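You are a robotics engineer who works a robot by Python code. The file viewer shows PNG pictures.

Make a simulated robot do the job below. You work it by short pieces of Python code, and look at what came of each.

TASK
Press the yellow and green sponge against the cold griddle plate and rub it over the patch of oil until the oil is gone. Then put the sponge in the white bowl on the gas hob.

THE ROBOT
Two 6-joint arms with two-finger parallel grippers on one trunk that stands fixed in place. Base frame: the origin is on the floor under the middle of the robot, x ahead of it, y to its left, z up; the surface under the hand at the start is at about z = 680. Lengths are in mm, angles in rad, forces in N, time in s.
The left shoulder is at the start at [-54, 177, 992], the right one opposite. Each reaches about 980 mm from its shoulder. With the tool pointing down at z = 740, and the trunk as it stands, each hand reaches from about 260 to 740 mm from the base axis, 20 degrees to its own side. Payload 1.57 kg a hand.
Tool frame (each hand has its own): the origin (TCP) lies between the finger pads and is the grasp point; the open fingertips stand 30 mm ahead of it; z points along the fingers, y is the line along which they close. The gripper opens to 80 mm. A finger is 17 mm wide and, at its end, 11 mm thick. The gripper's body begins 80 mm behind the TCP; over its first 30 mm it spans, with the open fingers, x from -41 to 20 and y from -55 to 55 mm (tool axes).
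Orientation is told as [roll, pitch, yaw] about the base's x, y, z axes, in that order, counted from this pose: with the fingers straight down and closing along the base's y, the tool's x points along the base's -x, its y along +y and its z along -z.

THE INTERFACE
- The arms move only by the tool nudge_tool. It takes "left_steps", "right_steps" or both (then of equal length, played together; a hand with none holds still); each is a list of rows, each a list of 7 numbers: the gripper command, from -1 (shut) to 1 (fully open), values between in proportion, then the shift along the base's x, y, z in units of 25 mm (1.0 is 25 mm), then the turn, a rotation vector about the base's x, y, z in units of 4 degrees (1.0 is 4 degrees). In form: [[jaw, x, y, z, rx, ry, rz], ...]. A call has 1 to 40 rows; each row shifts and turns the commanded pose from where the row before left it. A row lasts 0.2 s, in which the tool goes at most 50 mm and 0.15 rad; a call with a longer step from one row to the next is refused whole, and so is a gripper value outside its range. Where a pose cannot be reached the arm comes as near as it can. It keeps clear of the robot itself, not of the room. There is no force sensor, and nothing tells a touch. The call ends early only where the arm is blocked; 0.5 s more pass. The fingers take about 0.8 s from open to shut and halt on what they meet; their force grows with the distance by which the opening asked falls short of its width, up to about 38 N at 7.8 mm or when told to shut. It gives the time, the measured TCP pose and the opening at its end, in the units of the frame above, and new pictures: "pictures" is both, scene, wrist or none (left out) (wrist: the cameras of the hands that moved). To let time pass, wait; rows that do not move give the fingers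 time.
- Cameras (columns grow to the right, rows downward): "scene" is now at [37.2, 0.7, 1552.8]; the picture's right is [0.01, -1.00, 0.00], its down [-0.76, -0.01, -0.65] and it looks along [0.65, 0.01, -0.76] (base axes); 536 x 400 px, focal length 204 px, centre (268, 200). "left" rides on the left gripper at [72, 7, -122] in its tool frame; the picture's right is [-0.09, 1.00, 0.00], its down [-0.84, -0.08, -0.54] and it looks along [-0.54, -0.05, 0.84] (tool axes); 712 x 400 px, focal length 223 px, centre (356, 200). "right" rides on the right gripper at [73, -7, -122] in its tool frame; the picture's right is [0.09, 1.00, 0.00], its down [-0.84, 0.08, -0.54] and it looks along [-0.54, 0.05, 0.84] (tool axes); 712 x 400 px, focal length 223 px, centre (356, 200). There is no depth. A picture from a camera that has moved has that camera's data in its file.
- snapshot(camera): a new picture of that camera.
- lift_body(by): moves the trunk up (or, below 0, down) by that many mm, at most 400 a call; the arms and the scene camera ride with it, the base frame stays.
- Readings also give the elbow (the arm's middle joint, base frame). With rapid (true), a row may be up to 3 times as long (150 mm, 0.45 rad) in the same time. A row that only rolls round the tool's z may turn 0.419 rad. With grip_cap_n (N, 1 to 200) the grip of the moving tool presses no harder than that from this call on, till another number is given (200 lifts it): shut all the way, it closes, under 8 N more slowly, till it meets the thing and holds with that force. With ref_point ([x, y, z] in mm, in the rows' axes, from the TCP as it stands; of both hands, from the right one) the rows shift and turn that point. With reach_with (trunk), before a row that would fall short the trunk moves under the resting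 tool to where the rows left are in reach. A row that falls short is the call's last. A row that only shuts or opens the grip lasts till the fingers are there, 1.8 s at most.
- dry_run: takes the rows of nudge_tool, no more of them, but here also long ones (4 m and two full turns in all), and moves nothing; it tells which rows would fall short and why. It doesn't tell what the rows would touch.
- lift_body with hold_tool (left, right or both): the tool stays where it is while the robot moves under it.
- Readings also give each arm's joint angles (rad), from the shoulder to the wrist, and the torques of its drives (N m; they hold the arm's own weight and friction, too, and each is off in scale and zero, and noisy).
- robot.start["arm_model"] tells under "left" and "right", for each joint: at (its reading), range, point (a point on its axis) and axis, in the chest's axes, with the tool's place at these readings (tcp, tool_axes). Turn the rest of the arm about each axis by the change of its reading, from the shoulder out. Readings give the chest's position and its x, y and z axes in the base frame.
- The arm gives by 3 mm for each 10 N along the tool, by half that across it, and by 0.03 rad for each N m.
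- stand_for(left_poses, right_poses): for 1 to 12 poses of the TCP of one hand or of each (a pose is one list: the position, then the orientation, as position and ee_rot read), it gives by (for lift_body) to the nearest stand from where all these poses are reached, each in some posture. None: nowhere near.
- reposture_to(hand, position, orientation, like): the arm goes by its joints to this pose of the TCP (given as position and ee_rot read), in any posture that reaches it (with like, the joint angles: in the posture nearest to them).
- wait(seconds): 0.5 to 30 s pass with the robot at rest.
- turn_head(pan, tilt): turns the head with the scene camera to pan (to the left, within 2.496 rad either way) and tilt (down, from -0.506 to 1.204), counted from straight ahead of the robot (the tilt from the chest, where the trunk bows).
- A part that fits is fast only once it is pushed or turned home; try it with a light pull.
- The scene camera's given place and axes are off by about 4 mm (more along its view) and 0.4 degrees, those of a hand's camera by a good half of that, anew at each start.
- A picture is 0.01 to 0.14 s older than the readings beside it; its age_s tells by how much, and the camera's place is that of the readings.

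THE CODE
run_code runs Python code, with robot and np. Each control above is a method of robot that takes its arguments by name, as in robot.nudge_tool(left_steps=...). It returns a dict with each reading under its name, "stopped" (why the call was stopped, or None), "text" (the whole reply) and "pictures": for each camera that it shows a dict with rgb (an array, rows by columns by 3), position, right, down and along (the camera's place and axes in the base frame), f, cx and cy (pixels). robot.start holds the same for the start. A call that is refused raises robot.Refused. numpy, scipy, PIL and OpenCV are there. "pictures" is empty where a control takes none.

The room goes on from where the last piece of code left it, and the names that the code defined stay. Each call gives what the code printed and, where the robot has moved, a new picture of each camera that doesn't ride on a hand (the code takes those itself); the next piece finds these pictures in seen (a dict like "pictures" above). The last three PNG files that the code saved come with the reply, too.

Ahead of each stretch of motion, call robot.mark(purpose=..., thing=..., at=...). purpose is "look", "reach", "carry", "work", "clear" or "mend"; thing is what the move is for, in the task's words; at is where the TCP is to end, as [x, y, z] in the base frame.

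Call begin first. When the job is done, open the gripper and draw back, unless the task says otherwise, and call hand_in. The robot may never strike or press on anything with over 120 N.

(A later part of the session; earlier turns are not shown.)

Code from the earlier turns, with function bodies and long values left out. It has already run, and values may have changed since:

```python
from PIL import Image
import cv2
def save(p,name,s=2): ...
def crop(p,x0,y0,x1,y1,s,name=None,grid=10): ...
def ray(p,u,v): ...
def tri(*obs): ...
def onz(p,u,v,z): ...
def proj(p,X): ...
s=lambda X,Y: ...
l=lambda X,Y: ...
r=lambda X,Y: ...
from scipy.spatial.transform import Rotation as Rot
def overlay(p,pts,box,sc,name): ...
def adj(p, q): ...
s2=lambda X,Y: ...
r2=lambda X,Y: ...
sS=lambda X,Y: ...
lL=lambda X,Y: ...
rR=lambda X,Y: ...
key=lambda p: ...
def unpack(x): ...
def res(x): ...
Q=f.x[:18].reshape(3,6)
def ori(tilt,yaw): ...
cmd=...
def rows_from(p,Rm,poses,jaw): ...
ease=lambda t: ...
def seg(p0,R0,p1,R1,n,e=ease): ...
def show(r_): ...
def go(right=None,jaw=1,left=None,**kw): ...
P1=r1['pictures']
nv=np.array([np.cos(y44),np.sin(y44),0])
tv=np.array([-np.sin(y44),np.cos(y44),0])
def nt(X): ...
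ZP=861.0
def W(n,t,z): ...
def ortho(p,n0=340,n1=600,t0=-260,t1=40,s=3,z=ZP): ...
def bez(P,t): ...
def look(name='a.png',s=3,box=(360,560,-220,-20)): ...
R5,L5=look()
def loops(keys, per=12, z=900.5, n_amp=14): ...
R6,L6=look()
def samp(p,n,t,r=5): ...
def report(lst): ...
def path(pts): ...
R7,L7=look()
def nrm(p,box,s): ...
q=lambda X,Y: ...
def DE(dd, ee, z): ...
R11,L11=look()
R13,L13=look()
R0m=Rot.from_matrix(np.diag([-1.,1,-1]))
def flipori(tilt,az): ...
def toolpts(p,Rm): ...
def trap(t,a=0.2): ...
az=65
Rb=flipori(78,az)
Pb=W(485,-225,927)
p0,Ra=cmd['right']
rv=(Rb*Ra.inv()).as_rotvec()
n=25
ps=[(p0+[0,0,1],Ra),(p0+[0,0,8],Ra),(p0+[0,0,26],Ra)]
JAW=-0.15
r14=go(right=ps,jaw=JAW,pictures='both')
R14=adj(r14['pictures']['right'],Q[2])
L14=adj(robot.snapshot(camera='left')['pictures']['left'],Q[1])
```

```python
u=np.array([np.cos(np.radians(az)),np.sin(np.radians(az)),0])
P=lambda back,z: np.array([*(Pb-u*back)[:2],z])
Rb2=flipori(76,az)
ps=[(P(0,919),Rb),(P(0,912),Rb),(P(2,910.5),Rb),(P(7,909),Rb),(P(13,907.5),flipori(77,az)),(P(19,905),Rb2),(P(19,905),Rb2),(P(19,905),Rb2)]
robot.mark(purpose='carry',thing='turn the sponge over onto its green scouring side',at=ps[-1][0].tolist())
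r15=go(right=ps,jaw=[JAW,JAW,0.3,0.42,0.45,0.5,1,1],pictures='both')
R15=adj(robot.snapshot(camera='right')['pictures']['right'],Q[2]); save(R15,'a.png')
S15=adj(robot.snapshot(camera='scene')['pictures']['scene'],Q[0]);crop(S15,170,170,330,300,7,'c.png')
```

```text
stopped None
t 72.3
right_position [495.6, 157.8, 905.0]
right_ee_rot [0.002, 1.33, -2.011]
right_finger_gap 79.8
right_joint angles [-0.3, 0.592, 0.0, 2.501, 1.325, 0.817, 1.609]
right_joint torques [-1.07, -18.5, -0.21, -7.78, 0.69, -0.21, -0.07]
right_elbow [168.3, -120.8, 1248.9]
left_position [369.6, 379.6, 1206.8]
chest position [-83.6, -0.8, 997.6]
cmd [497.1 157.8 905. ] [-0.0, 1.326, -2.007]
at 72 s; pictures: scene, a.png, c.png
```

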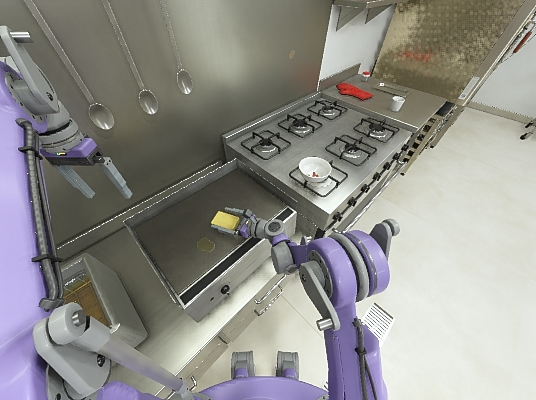

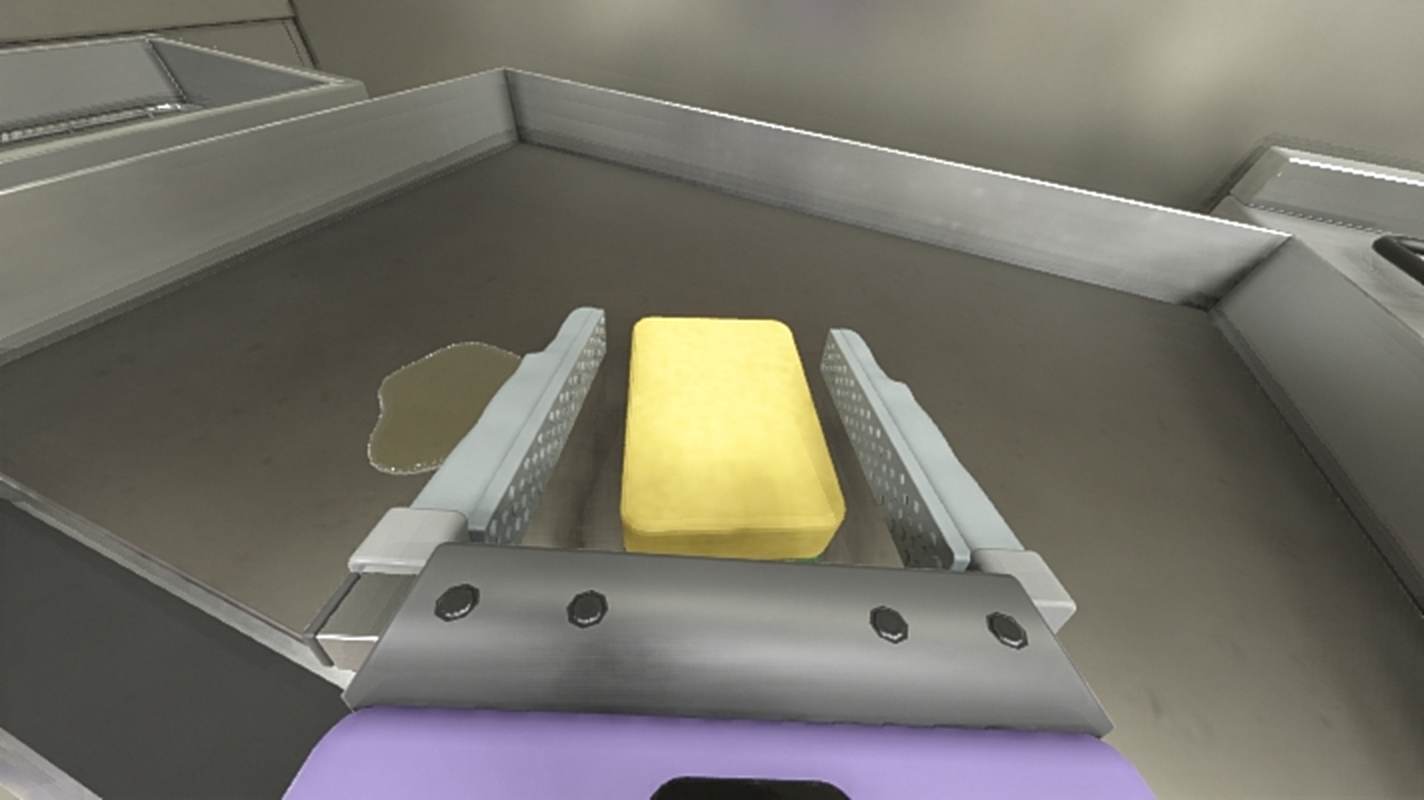

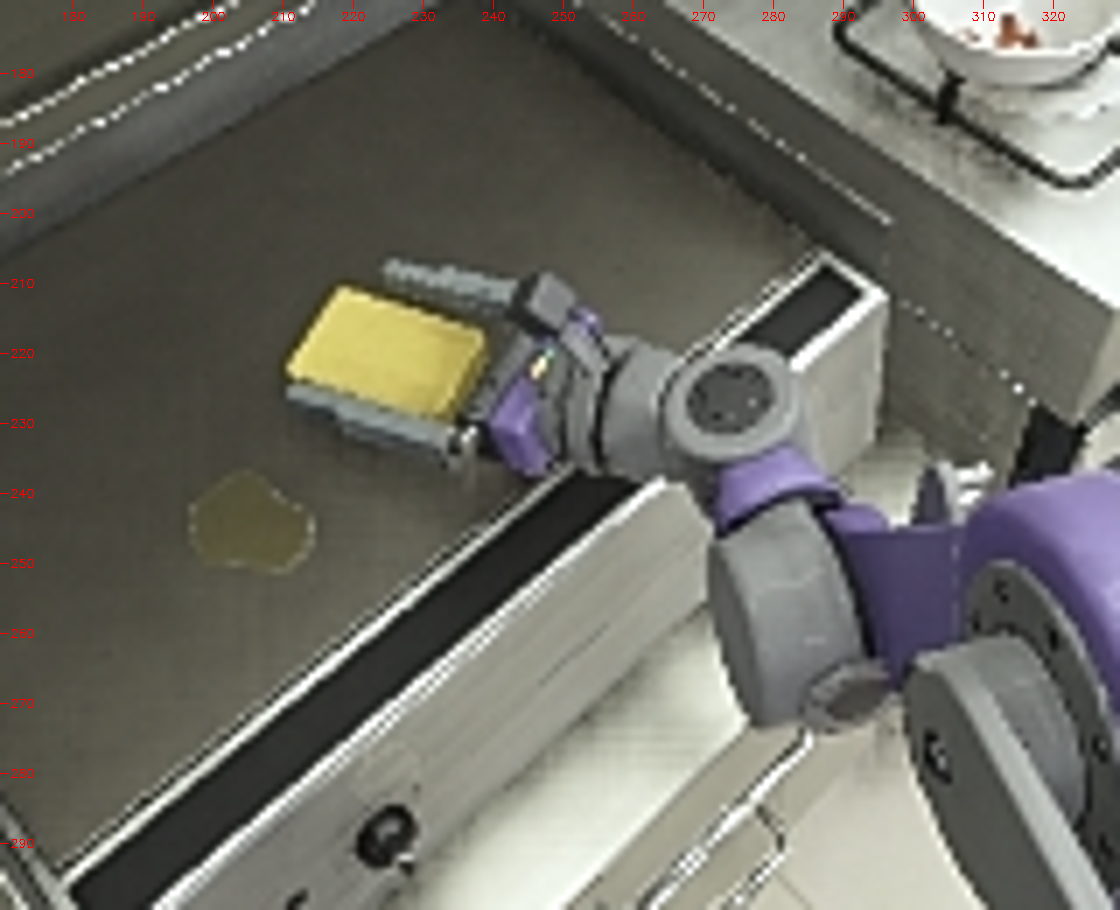

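```python
crop(R15,295,145,440,295,7,'a.png')
def sponge_pose(p,sl,sr,ne,fe,z=889.0):
    f_=lambda L_:[nt(onz(p,u_,v_,z)) for u_,v_ in L_]
    sl,sr,ne,fe=map(f_,(sl,sr,ne,fe))
    d=(sl[1]-sl[0])/np.linalg.norm(sl[1]-sl[0])+(sr[1]-sr[0])/np.linalg.norm(sr[1]-sr[0]);d/=np.linalg.norm(d);e=np.array([-d[1],d[0]])
    cen=d*np.mean([p@d for p in ne+fe])+e*np.mean([p@e for p in sl+sr])
    print(cen,np.degrees(np.arctan2(d[1],d[0])),np.array([p@e for p in sl+sr]),np.array([p@d for p in ne+fe]))
    return cen,d,e
h=lambda L_:[(a/2,b/2) for a,b in L_]
cen2,d2,e2=sponge_pose(R15,h([(622,495),(632,335)]),h([(841,495),(796,337)]),h([(650,530),(815,528)]),h([(655,317),(775,320)]))
print(nt(np.array(r15['right_position'])))
```

```text
[ 477.7 -235. ] 25.597476897350237 [-385.3 -384.2 -451.2 -452.4] [280.6 280.1 377.9 378.4]
[ 466.1 -230.8]
at 72 s; pictures: a.png
```

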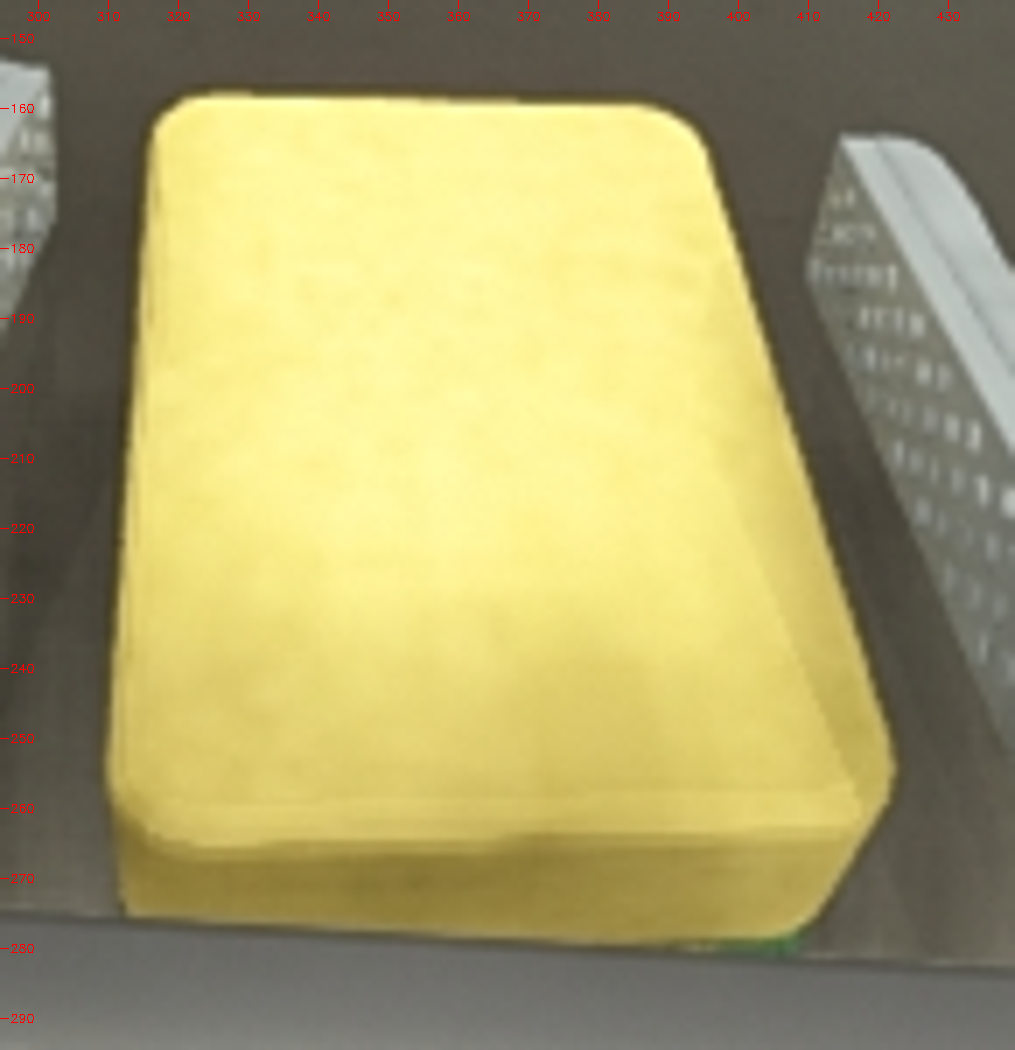

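```python
az2=44+25.6; Rs=flipori(30,az2); d,e=d2,e2
cd,ce=cen2@d-1.5,cen2@e
G3=DE(cd,ce,902.5)[0]; p0,Ra=cmd['right']; rv=(Rs*Ra.inv()).as_rotvec(); n=9
ps=[]
for i in range(1,n+1):
    s_=trap(i/n,0.3); ps.append((bez([p0,p0+[0,0,20],G3+[0,0,22],G3+[0,0,14],G3],min(1,i/n)),Rot.from_rotvec(rv*s_)*Ra))
for p,Rm in ps: print(nt(p)@e-ce,p[2],(p+(Rm*R0m).apply([-8.5,0,30]))[2])
way=ps+[DE(354,-303,895),DE(326,-303,890),DE(382,-303,890),(W(520,-250,1030),flipori(30,45)),(np.array([712,-208,1030.]),flipori(32,12)),(np.array([712,-208,965.]),flipori(30,12)),(np.array([660,-208,1060.]),flipori(30,12))]
print(robot.dry_run(right_steps=rows_from(p0,Ra,way,1))['text'])
```

```text
6.872407748981573 912.4399481786312 896.3010554955705
5.7549703562028185 917.2463039170858 899.2612750343552
4.348945528652337 919.783950617284 898.9751570310959
2.9362093654095816 920.3757049230301 896.784254548325
1.718101937245308 919.3023167200121 893.3105183294225
0.8154272866223096 916.8024691358024 888.8319283685267
0.2684534276945101 913.0727785398567 883.696412359145
0.0369123463079859 908.2677945435147 878.2256175054567
-5.684341886080802e-14 902.5 872.2692378864668
every row is in reach
at 72 s; pictures: scene
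```

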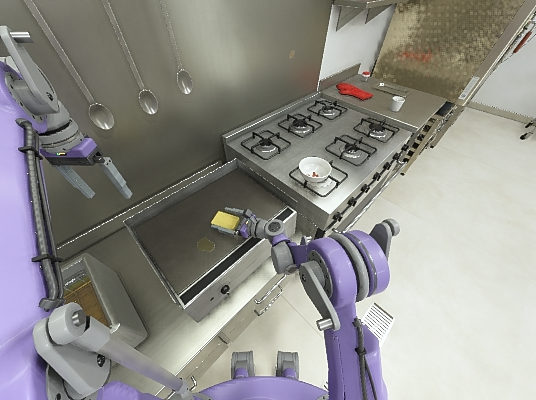

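```python
robot.mark(purpose='reach',thing='yellow and green sponge',at=G3.tolist())
JAW=-0.35
r16=go(right=ps+[ps[-1]],jaw=[1]*len(ps)+[JAW],pictures='both')
R16=adj(r16['pictures']['right'],Q[2]); save(R16,'a.png')
```

```text
stopped None
t 75.8
right_position [501.5, 151.2, 906.2]
right_ee_rot [0.001, 0.52, -1.93]
right_finger_gap 28.1
right_joint angles [-0.426, 0.475, 0.0, 1.991, 0.347, 1.089, 2.232]
right_joint torques [-0.95, -18.73, -0.45, -9.19, 0.07, -0.24, -0.13]
right_elbow [131.1, -111.6, 1275.3]
left_position [369.4, 379.6, 1206.8]
chest position [-83.8, -0.9, 997.5]
cmd [502.5 151.1 902.5] [0.0, 0.524, -1.927]
at 76 s; pictures: scene, a.png
```

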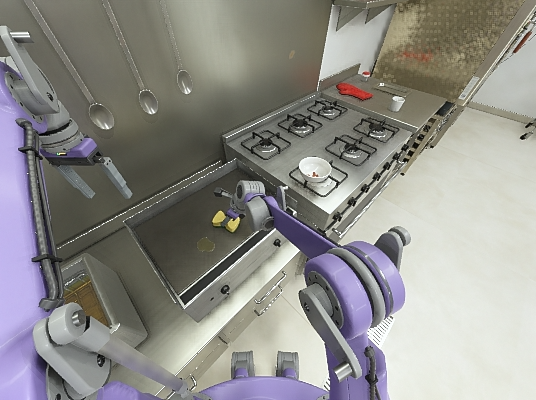

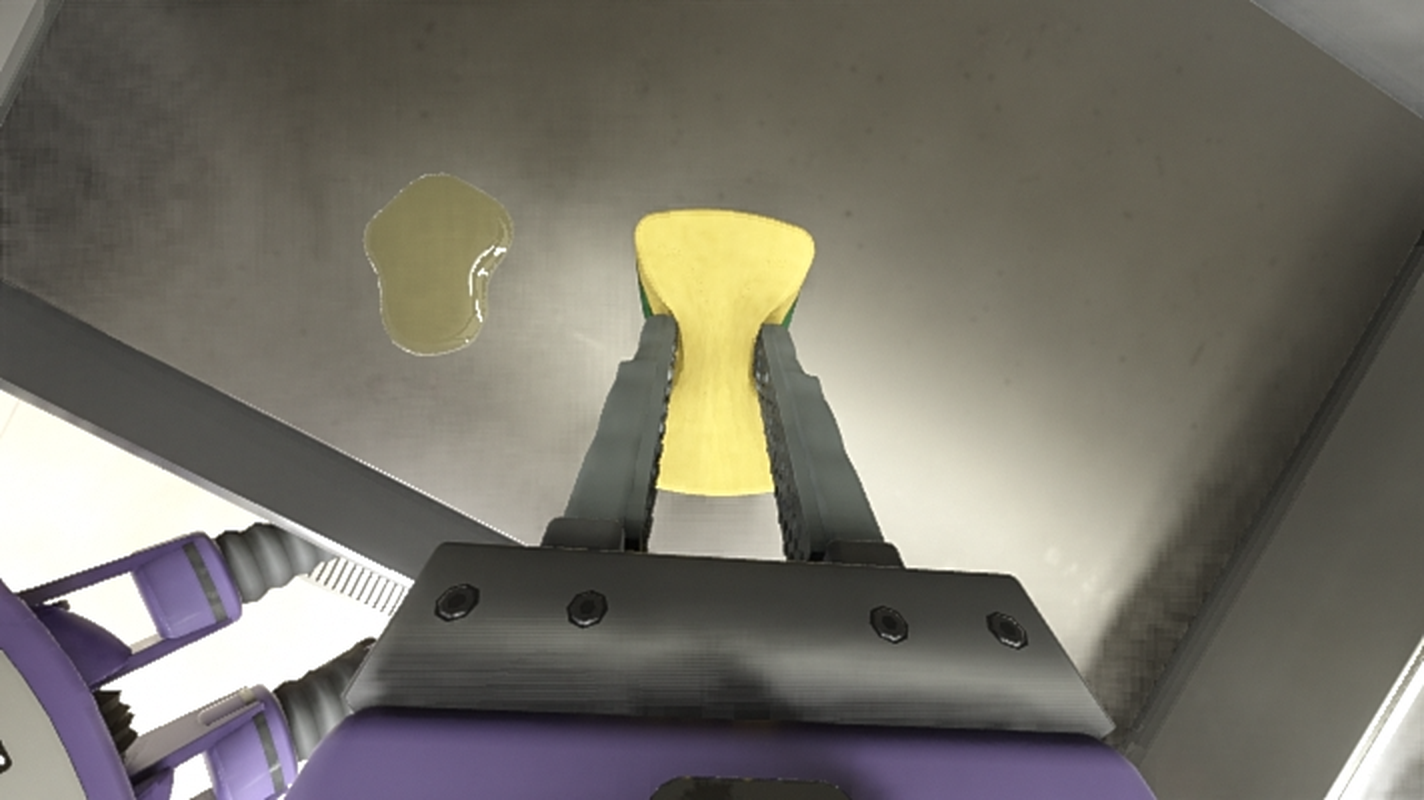

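```python
JAW=-0.5
ps=[DE(cd+2,ce+12,909),DE(cd+8,ce+42,911),DE(cd+15,ce+78,911),DE(350,-313,907),DE(354,-303,899)]
for i in range(1,30):
    ps.append(DE(354+28*np.sin(2*np.pi*i/6),-303,893))
ps+=[DE(350,-303,899),DE(358,-312,906),DE(358,-338,908),DE(358,-364,908),DE(358,-376,908)]
print(len(ps))
robot.mark(purpose='work',thing='rub the sponge over the patch of oil',at=ps[-1][0].tolist())
r17=go(right=ps,jaw=JAW)
R17,L17=look(); save(R17,'b.png')
```

```text
39
stopped None
t 83.9
right_position [471.1, 194.4, 909.3]
right_ee_rot [-0.001, 0.522, -1.931]
right_finger_gap 23.0
right_joint angles [-0.524, 0.454, 0.0, 2.004, 0.298, 1.059, 2.34]
right_joint torques [-1.07, -18.78, -0.39, -9.84, -0.21, -0.62, -0.06]
right_elbow [119.9, -99.3, 1278.1]
left_position [369.5, 379.5, 1207.0]
chest position [-83.8, -0.9, 997.5]
cmd [473.4 194.2 908. ] [0.0, 0.524, -1.927]
at 84 s; pictures: scene, a.png, b.png
```

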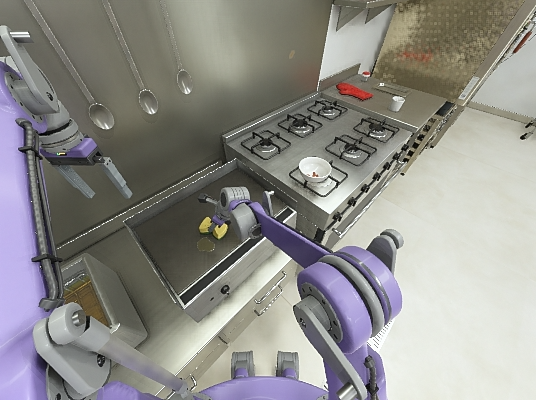

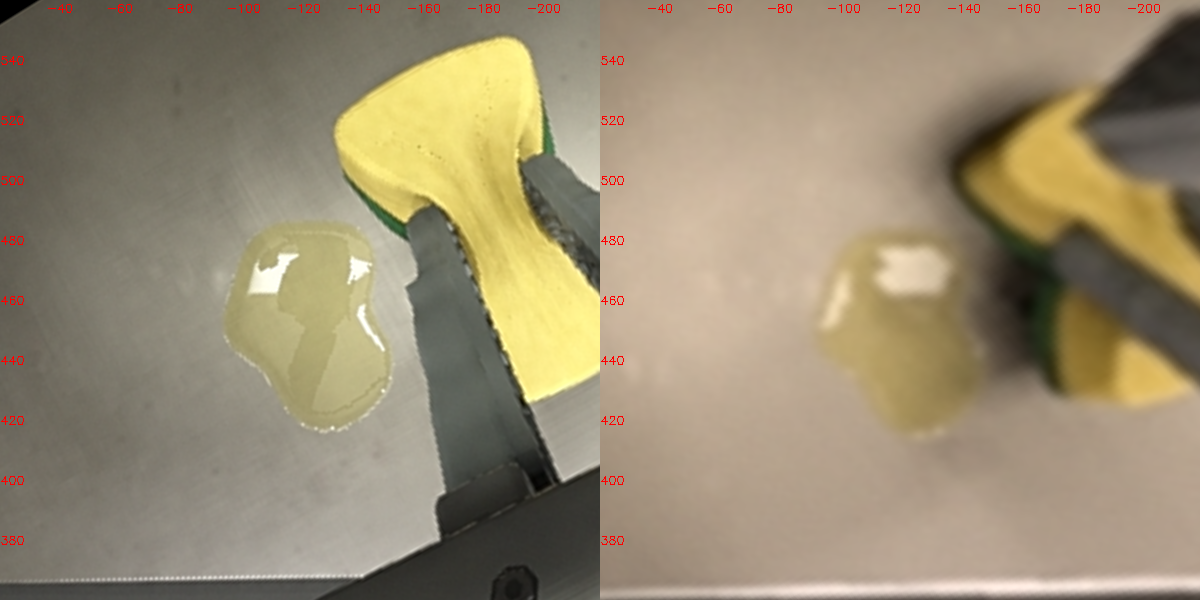

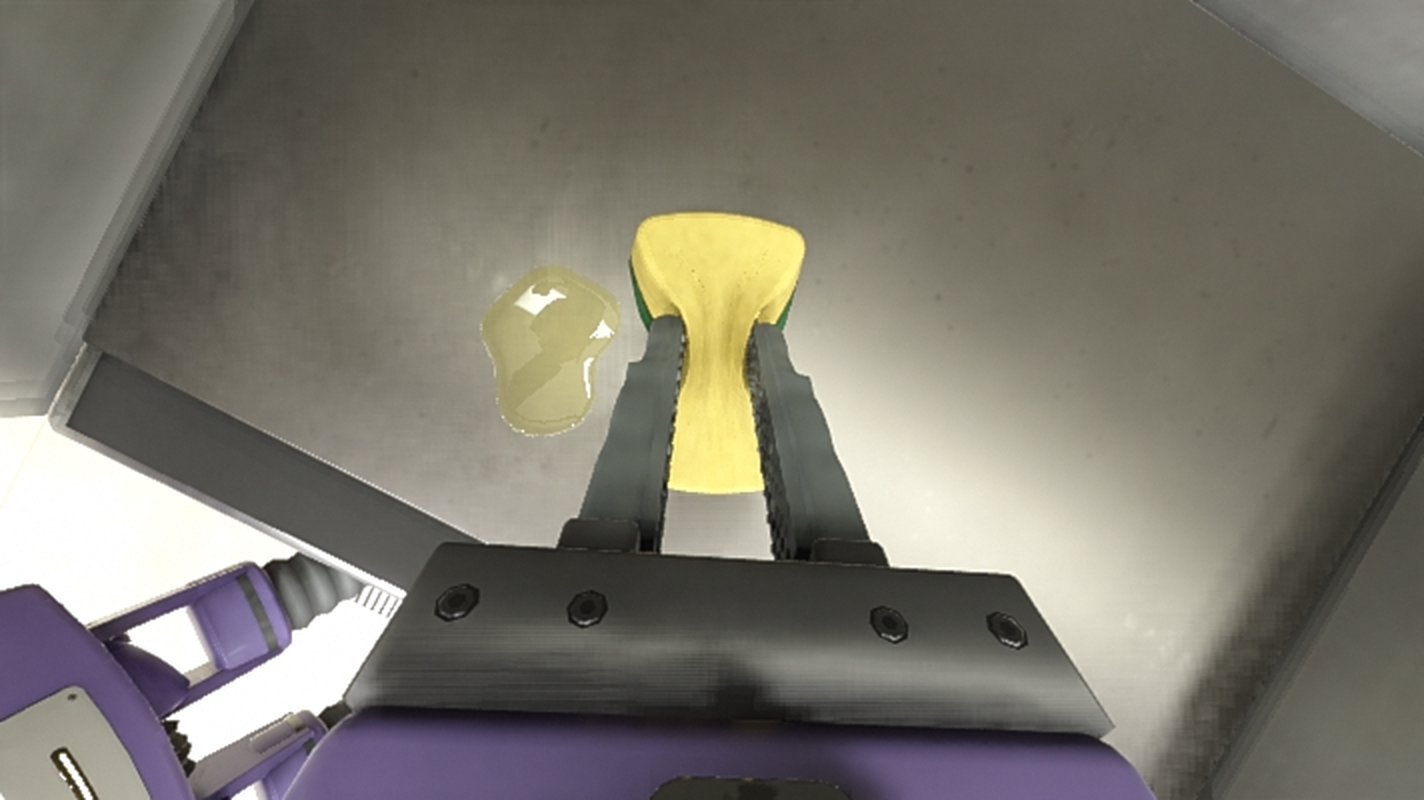

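```python
JAW=-0.8
ps=[DE(357,-360,909),DE(356,-332,909),DE(354,-310,907),DE(354,-303,899),DE(354,-303,889)]
jw=[-0.5,-0.5,-0.5,JAW,JAW]
for i in range(1,7):
    ps.append(DE(354+26*np.sin(2*np.pi*i/6),-303,883)); jw.append(JAW)
robot.mark(purpose='work',thing='rub the sponge over the patch of oil',at=ps[-1][0].tolist())
r18=go(right=ps,jaw=jw)
R18,L18=look(); save(R18,'b.png')
```

```text
stopped None
t 86.6
right_position [400.6, 213.1, 894.0]
right_ee_rot [0.009, 0.532, -1.926]
right_finger_gap 17.5
right_joint angles [-0.625, 0.368, 0.0, 2.142, 0.243, 1.021, 2.447]
right_joint torques [-3.07, -10.71, -0.25, -2.4, -0.88, 1.59, -0.01]
right_elbow [89.2, -101.4, 1293.6]
left_position [369.7, 376.9, 1207.1]
chest position [-85.4, -2.1, 996.9]
cmd [403.6 215.9 883. ] [0.0, 0.524, -1.927]
at 87 s; pictures: scene, a.png, b.png
```

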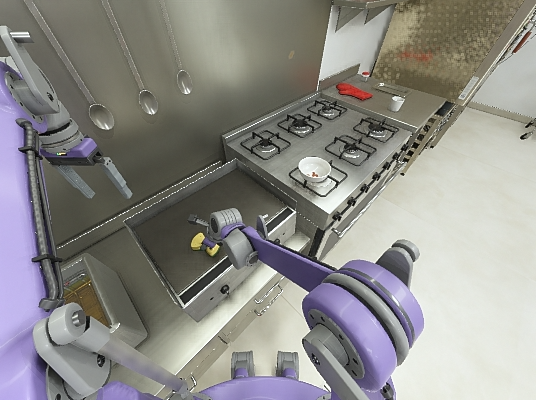

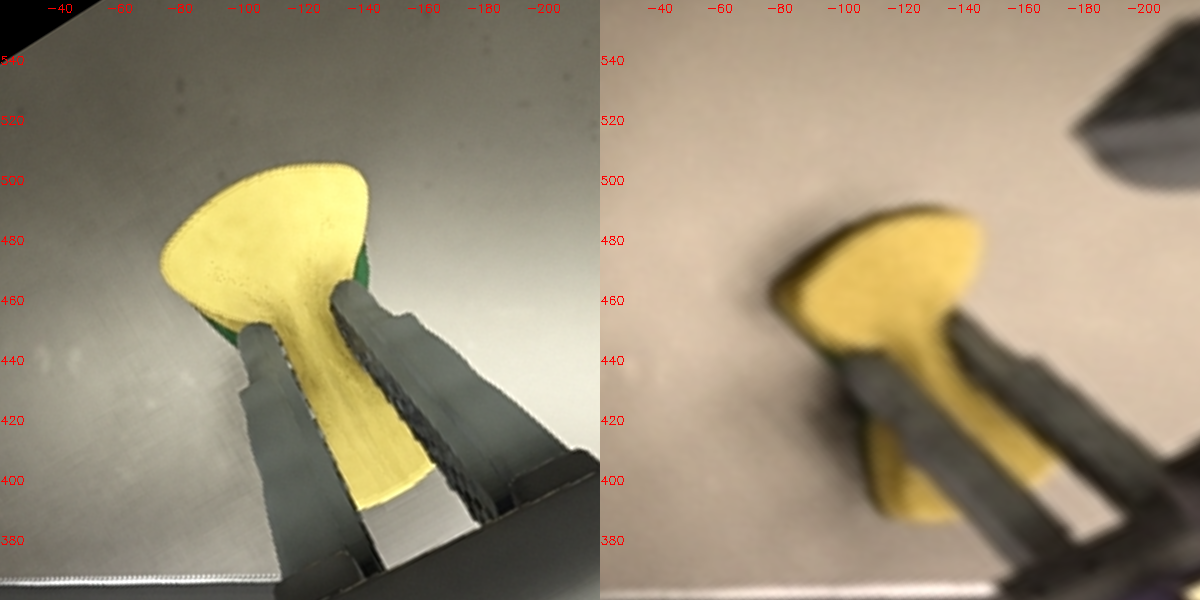

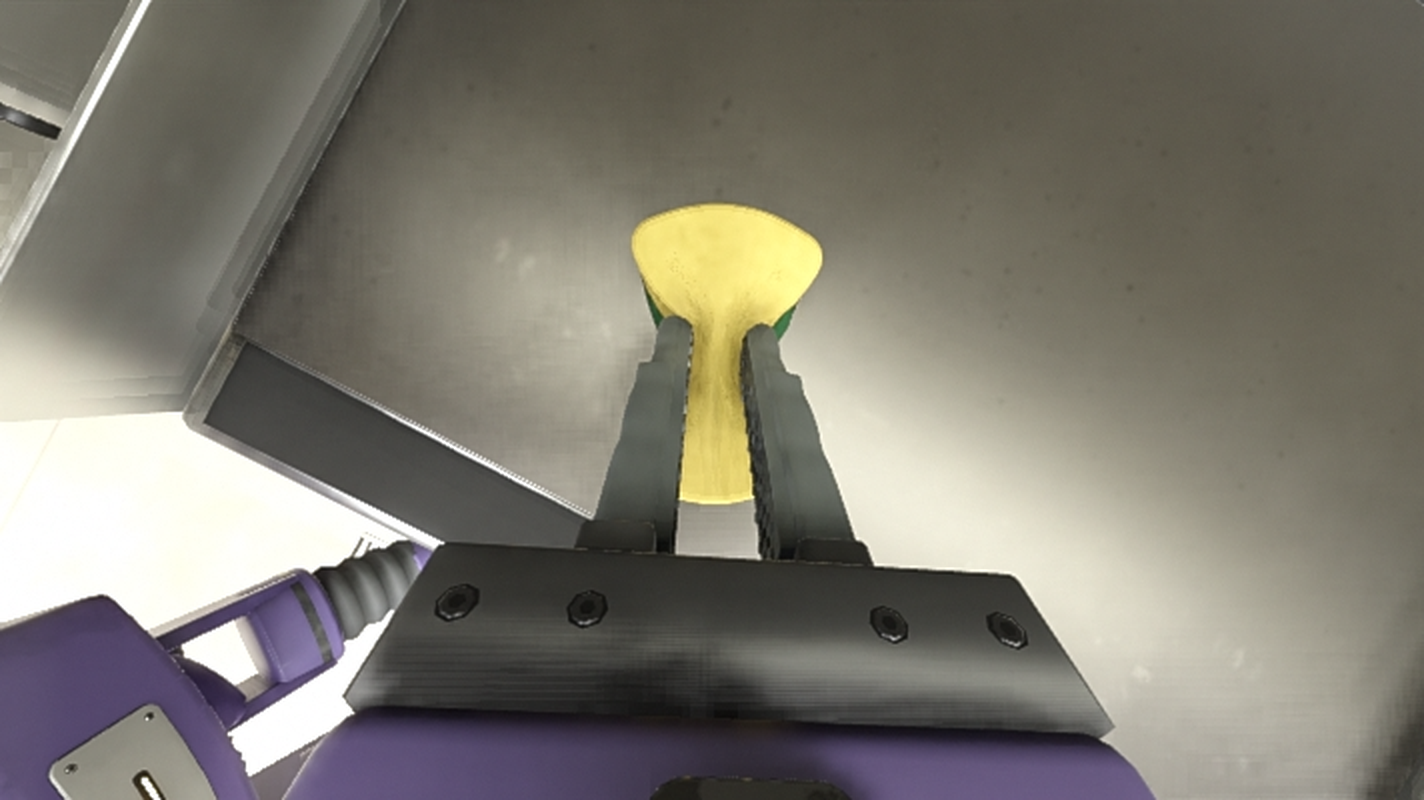

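```python
ps=[]
for i in range(1,27):
    ps.append(DE(354+28*np.sin(2*np.pi*i/6),-303,881.5))
ps+=[DE(372,-303,890),DE(364,-305,901),DE(358,-315,908),DE(358,-340,909),DE(358,-366,909),DE(358,-378,909)]
robot.mark(purpose='work',thing='rub the sponge over the patch of oil',at=ps[-1][0].tolist())
r19=go(right=ps,jaw=[JAW]*28+[-0.5]*4)
R19,L19=look(); Image.fromarray(np.hstack([crop(p,220,110,340,240,5) for p in (R17,R19)])).save('b.png')
```

```text
stopped None
t 93.3
right_position [474.2, 193.8, 911.1]
right_ee_rot [-0.003, 0.523, -1.928]
right_finger_gap 22.7
right_joint angles [-0.517, 0.461, 0.0, 1.997, 0.305, 1.063, 2.328]
right_joint torques [-0.94, -18.6, -0.35, -10.34, -0.02, -0.65, -0.1]
right_elbow [120.5, -101.0, 1277.8]
left_position [369.4, 379.0, 1207.7]
chest position [-84.0, 0.4, 997.4]
cmd [475.3 193.5 909. ] [0.0, 0.524, -1.927]
at 93 s; pictures: scene, a.png, b.png
```

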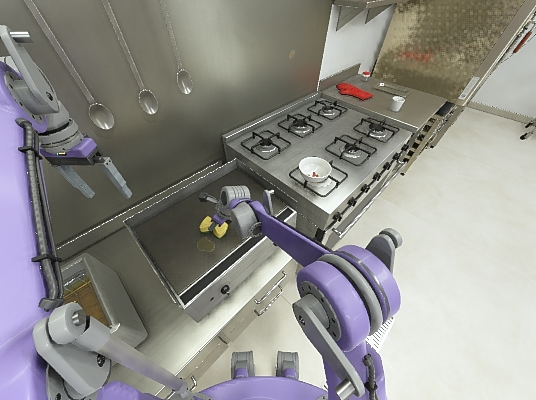

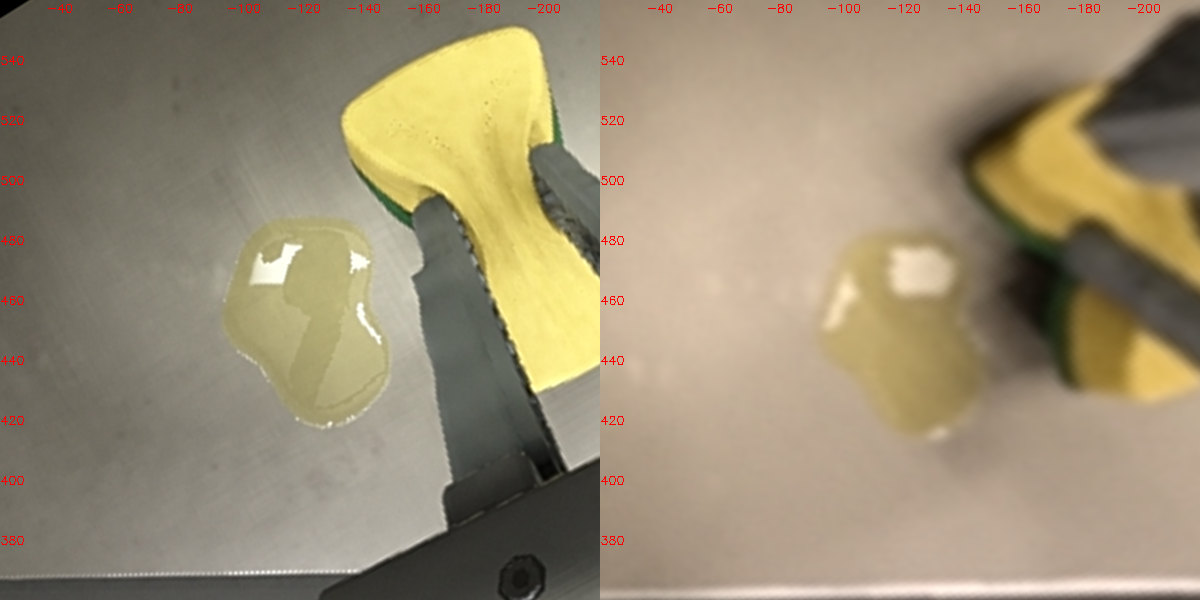

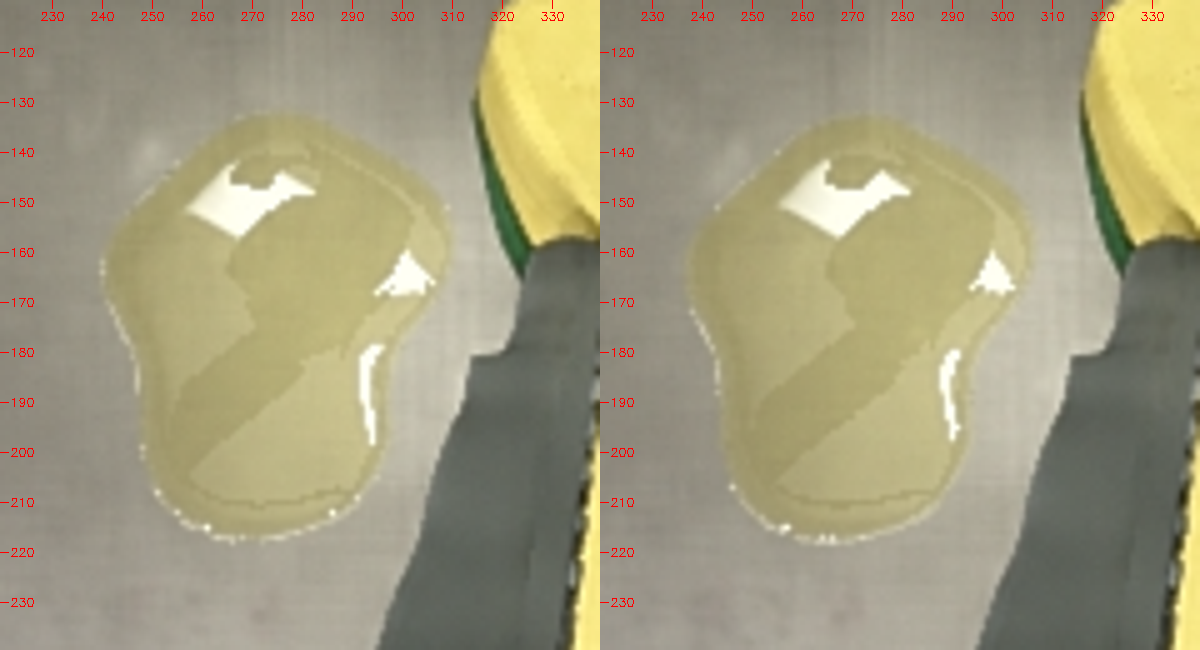

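```python
def rawortho(p,n0,n1,t0,t1,s,z=ZP):
    ns=np.arange(n1,n0,-1/s);ts=np.arange(t1,t0,-1/s)
    T,N=np.meshgrid(ts,ns);X=N[...,None]*nv+T[...,None]*tv+np.array([0,0,z])-p['position']
    zz=X@p['along'];u=p['cx']+p['f']*(X@p['right'])/zz-0.5;v=p['cy']+p['f']*(X@p['down'])/zz-0.5
    return cv2.remap(np.ascontiguousarray(p['rgb']),u.astype('f4'),v.astype('f4'),cv2.INTER_CUBIC).astype(float)
ims=[]
for nm,p in (('L1',adj(P1['left'],Q[1])),('L5',L5),('L6',L6),('L7',L7),('L11',L11),('L13',L13),('L14',L14),('L17',L17),('L19',L19)):
    a=rawortho(p,395,505,-160,-75,3); y=(a[...,0]+a[...,1])/2/a[...,2]; bg=np.median(y[:,:20]); y/=bg
    # near-left half, away from sponge and glare
    sub=y[int((505-448)*3):,:int((130-75)*3)]
    print(nm,'tint',round(float(np.percentile(sub[sub>1.15],50)),3),'area',round((sub>1.18).sum()/9))
    ims.append(np.clip((y-0.9)*450,0,255).astype('u1'))
Image.fromarray(np.vstack([np.hstack(ims[:5]),np.hstack(ims[5:]+[ims[0]*0])])).save('a.png')
a=rawortho(R19,360,600,-300,30,3); g_=a.mean(2); hp=g_-cv2.GaussianBlur(g_,(0,0),25)
Image.fromarray(np.clip(128+hp*8,0,255).astype('u1')).save('b.png')
```

```text
L1 tint 1.315 area 877
L5 tint 1.332 area 772
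L6 tint 1.383 area 774
L7 tint 1.331 area 775
L11 tint 1.373 area 759
L13 tint 1.343 area 759
L14 tint 1.335 area 753
L17 tint 1.379 area 771
L19 tint 1.367 area 762
at 93 s; pictures: a.png, b.png
```

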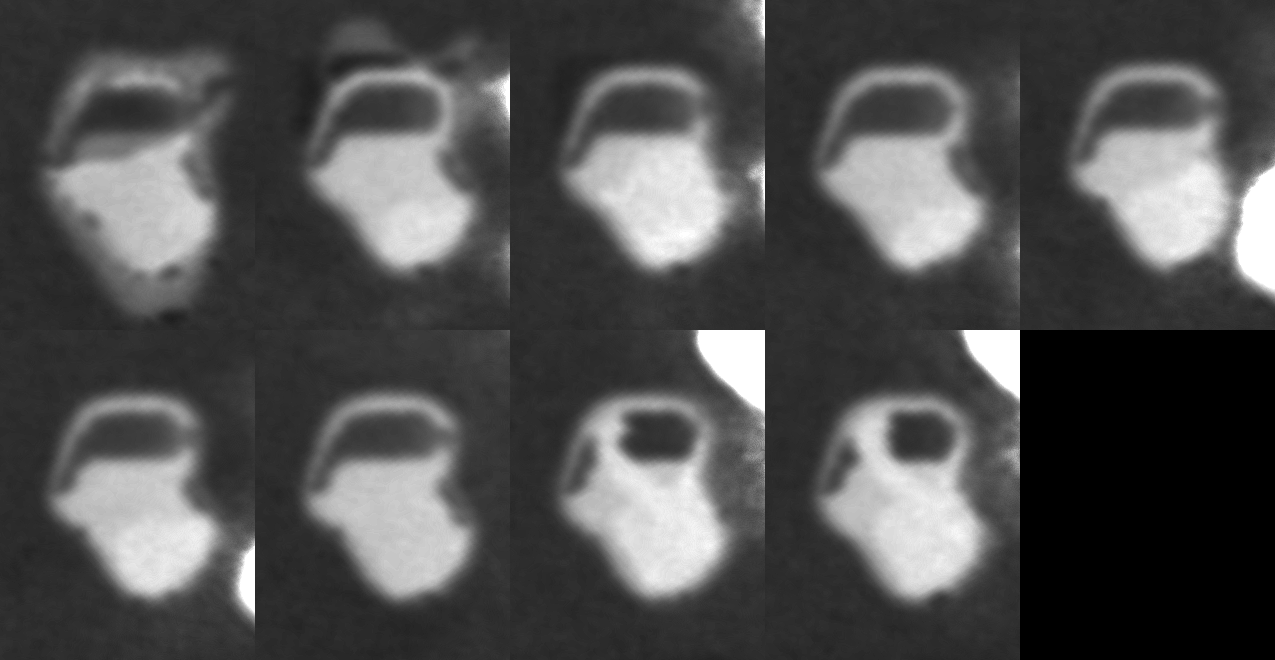

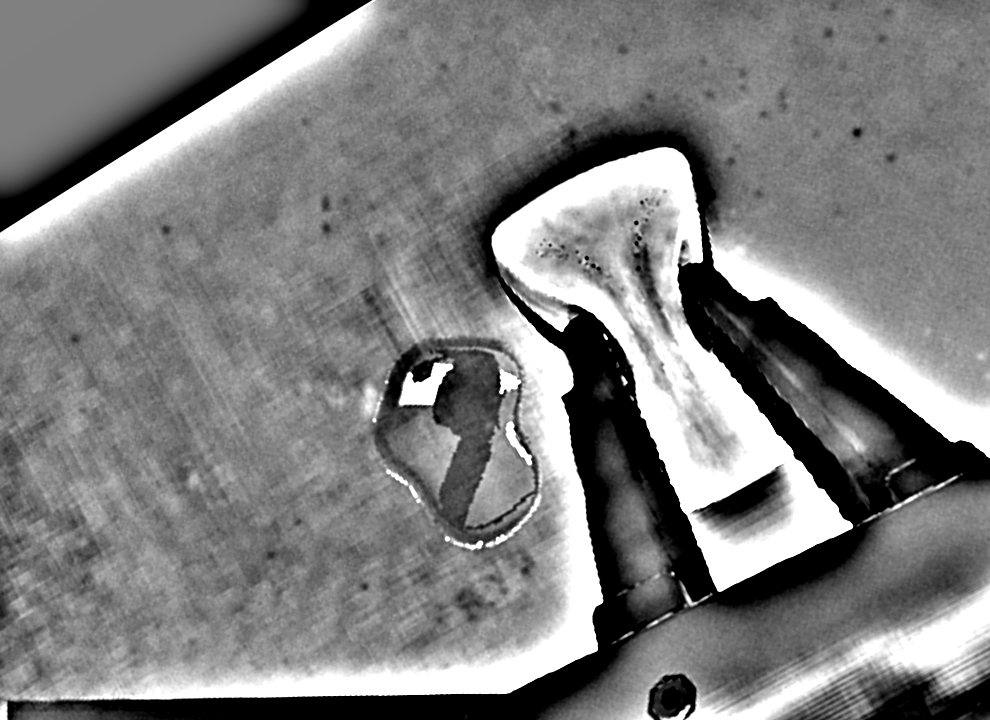

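```python
def hpv(p,box=(370,560,-290,-20),s=2.2,g=10):
    a=rawortho(p,*box,s); m=a.mean(2); m=cv2.GaussianBlur(m,(0,0),1.2); bgm=cv2.medianBlur(np.clip(m,0,255).astype('u1'),81).astype(float)
    return np.clip(128+(m-cv2.GaussianBlur(bgm,(0,0),6))*g,0,255).astype('u1')
Image.fromarray(np.vstack([np.hstack([hpv(R5),hpv(R6)]),np.hstack([hpv(R13),hpv(R14)]),np.hstack([hpv(R15),hpv(R16)])])).save('a.png')
```

```text
at 93 s; pictures: a.png
```

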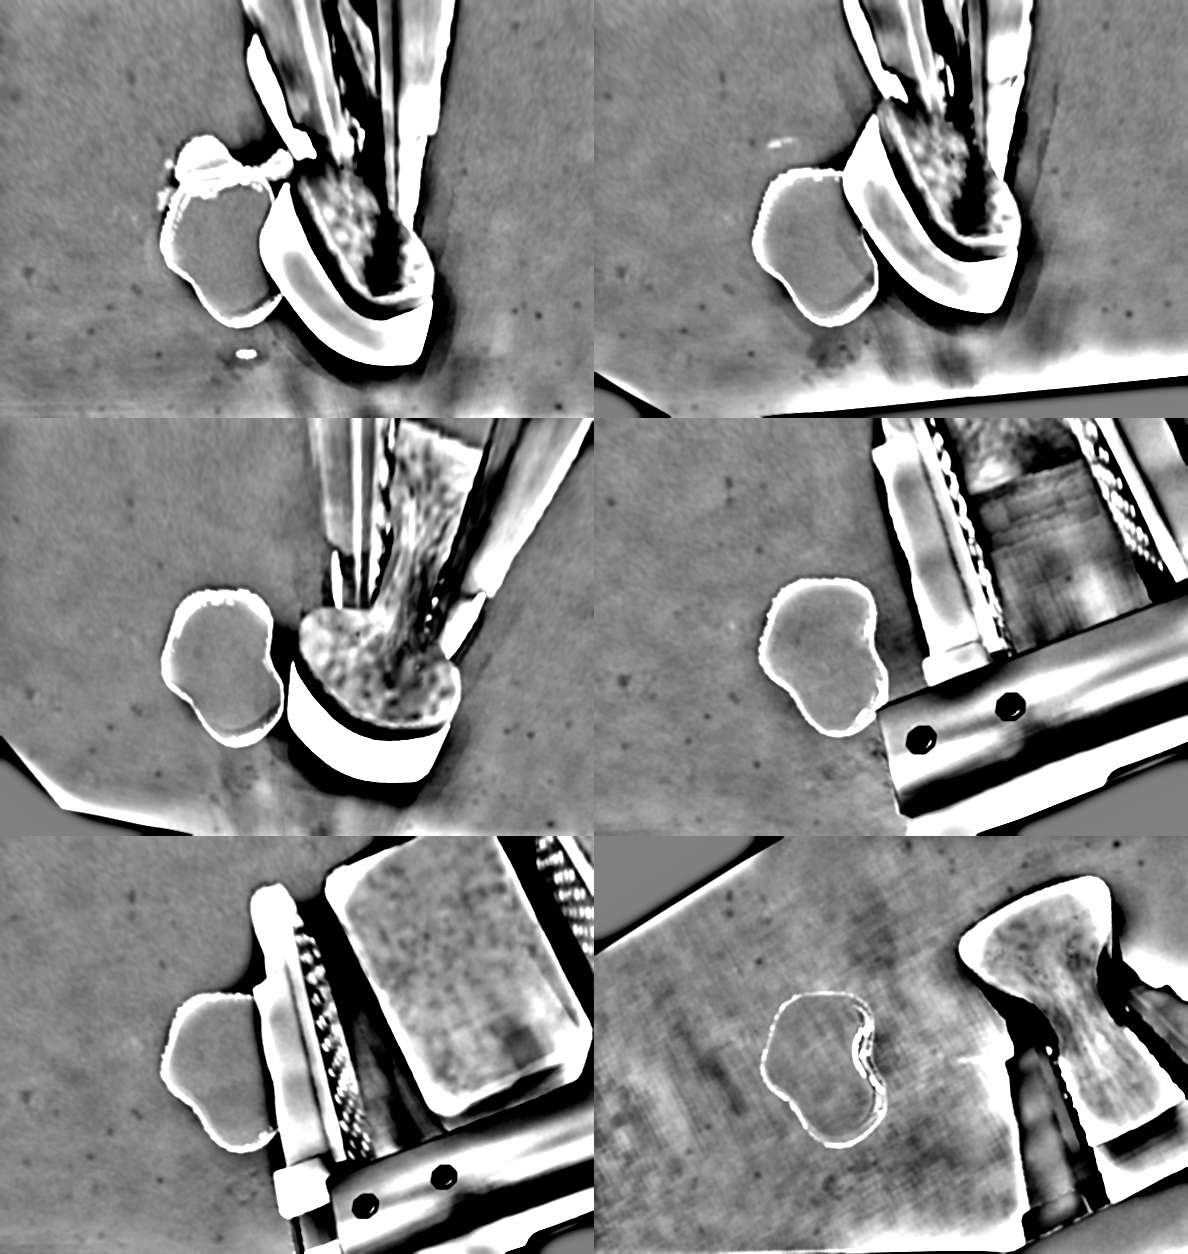

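```python
ps=[DE(357,-362,909),DE(355,-334,909),DE(353,-311,907),DE(352,-303,900),DE(352,-303,898),DE(352,-303,899),DE(352,-303,899)]
jw=[-0.5,-0.5,-0.5,-0.5,-0.2,0.1,0.3]
for i in range(1,25):
    a=2*np.pi*i/24
    ps.append(DE(352+14*np.sin(a),-303+9*(1-np.cos(a)),898)); jw.append(0.3)
for k,ee in enumerate((-308,-316,-326,-337,-349,-361,-372,-378)):
    ps.append(DE(353+k*0.7,ee,898+min(k,4)*0.7)); jw.append(0.3 if k<4 else 0.0)
print(len(ps))
robot.mark(purpose='work',thing='rub the sponge over the patch of oil',at=ps[-1][0].tolist())
r20=go(right=ps,jaw=jw)
R20,L20=look(); Image.fromarray(np.hstack([crop(p,220,110,340,240,5) for p in (R19,R20)])).save('b.png'); save(R20,'c.png')
```

```text
39
stopped None
t 102.0
right_position [475.1, 193.8, 901.9]
right_ee_rot [-0.006, 0.526, -1.931]
right_finger_gap 44.0
right_joint angles [-0.515, 0.471, 0.0, 2.018, 0.311, 1.063, 2.327]
right_joint torques [-0.37, -18.9, -0.29, -9.38, -0.07, -0.44, -0.14]
right_elbow [124.6, -100.5, 1276.9]
left_position [369.0, 379.0, 1207.4]
chest position [-84.2, 0.4, 997.3]
cmd [475.2 193.4 900.8] [0.0, 0.524, -1.927]
at 102 s; pictures: scene, a.png, b.png, c.png
```

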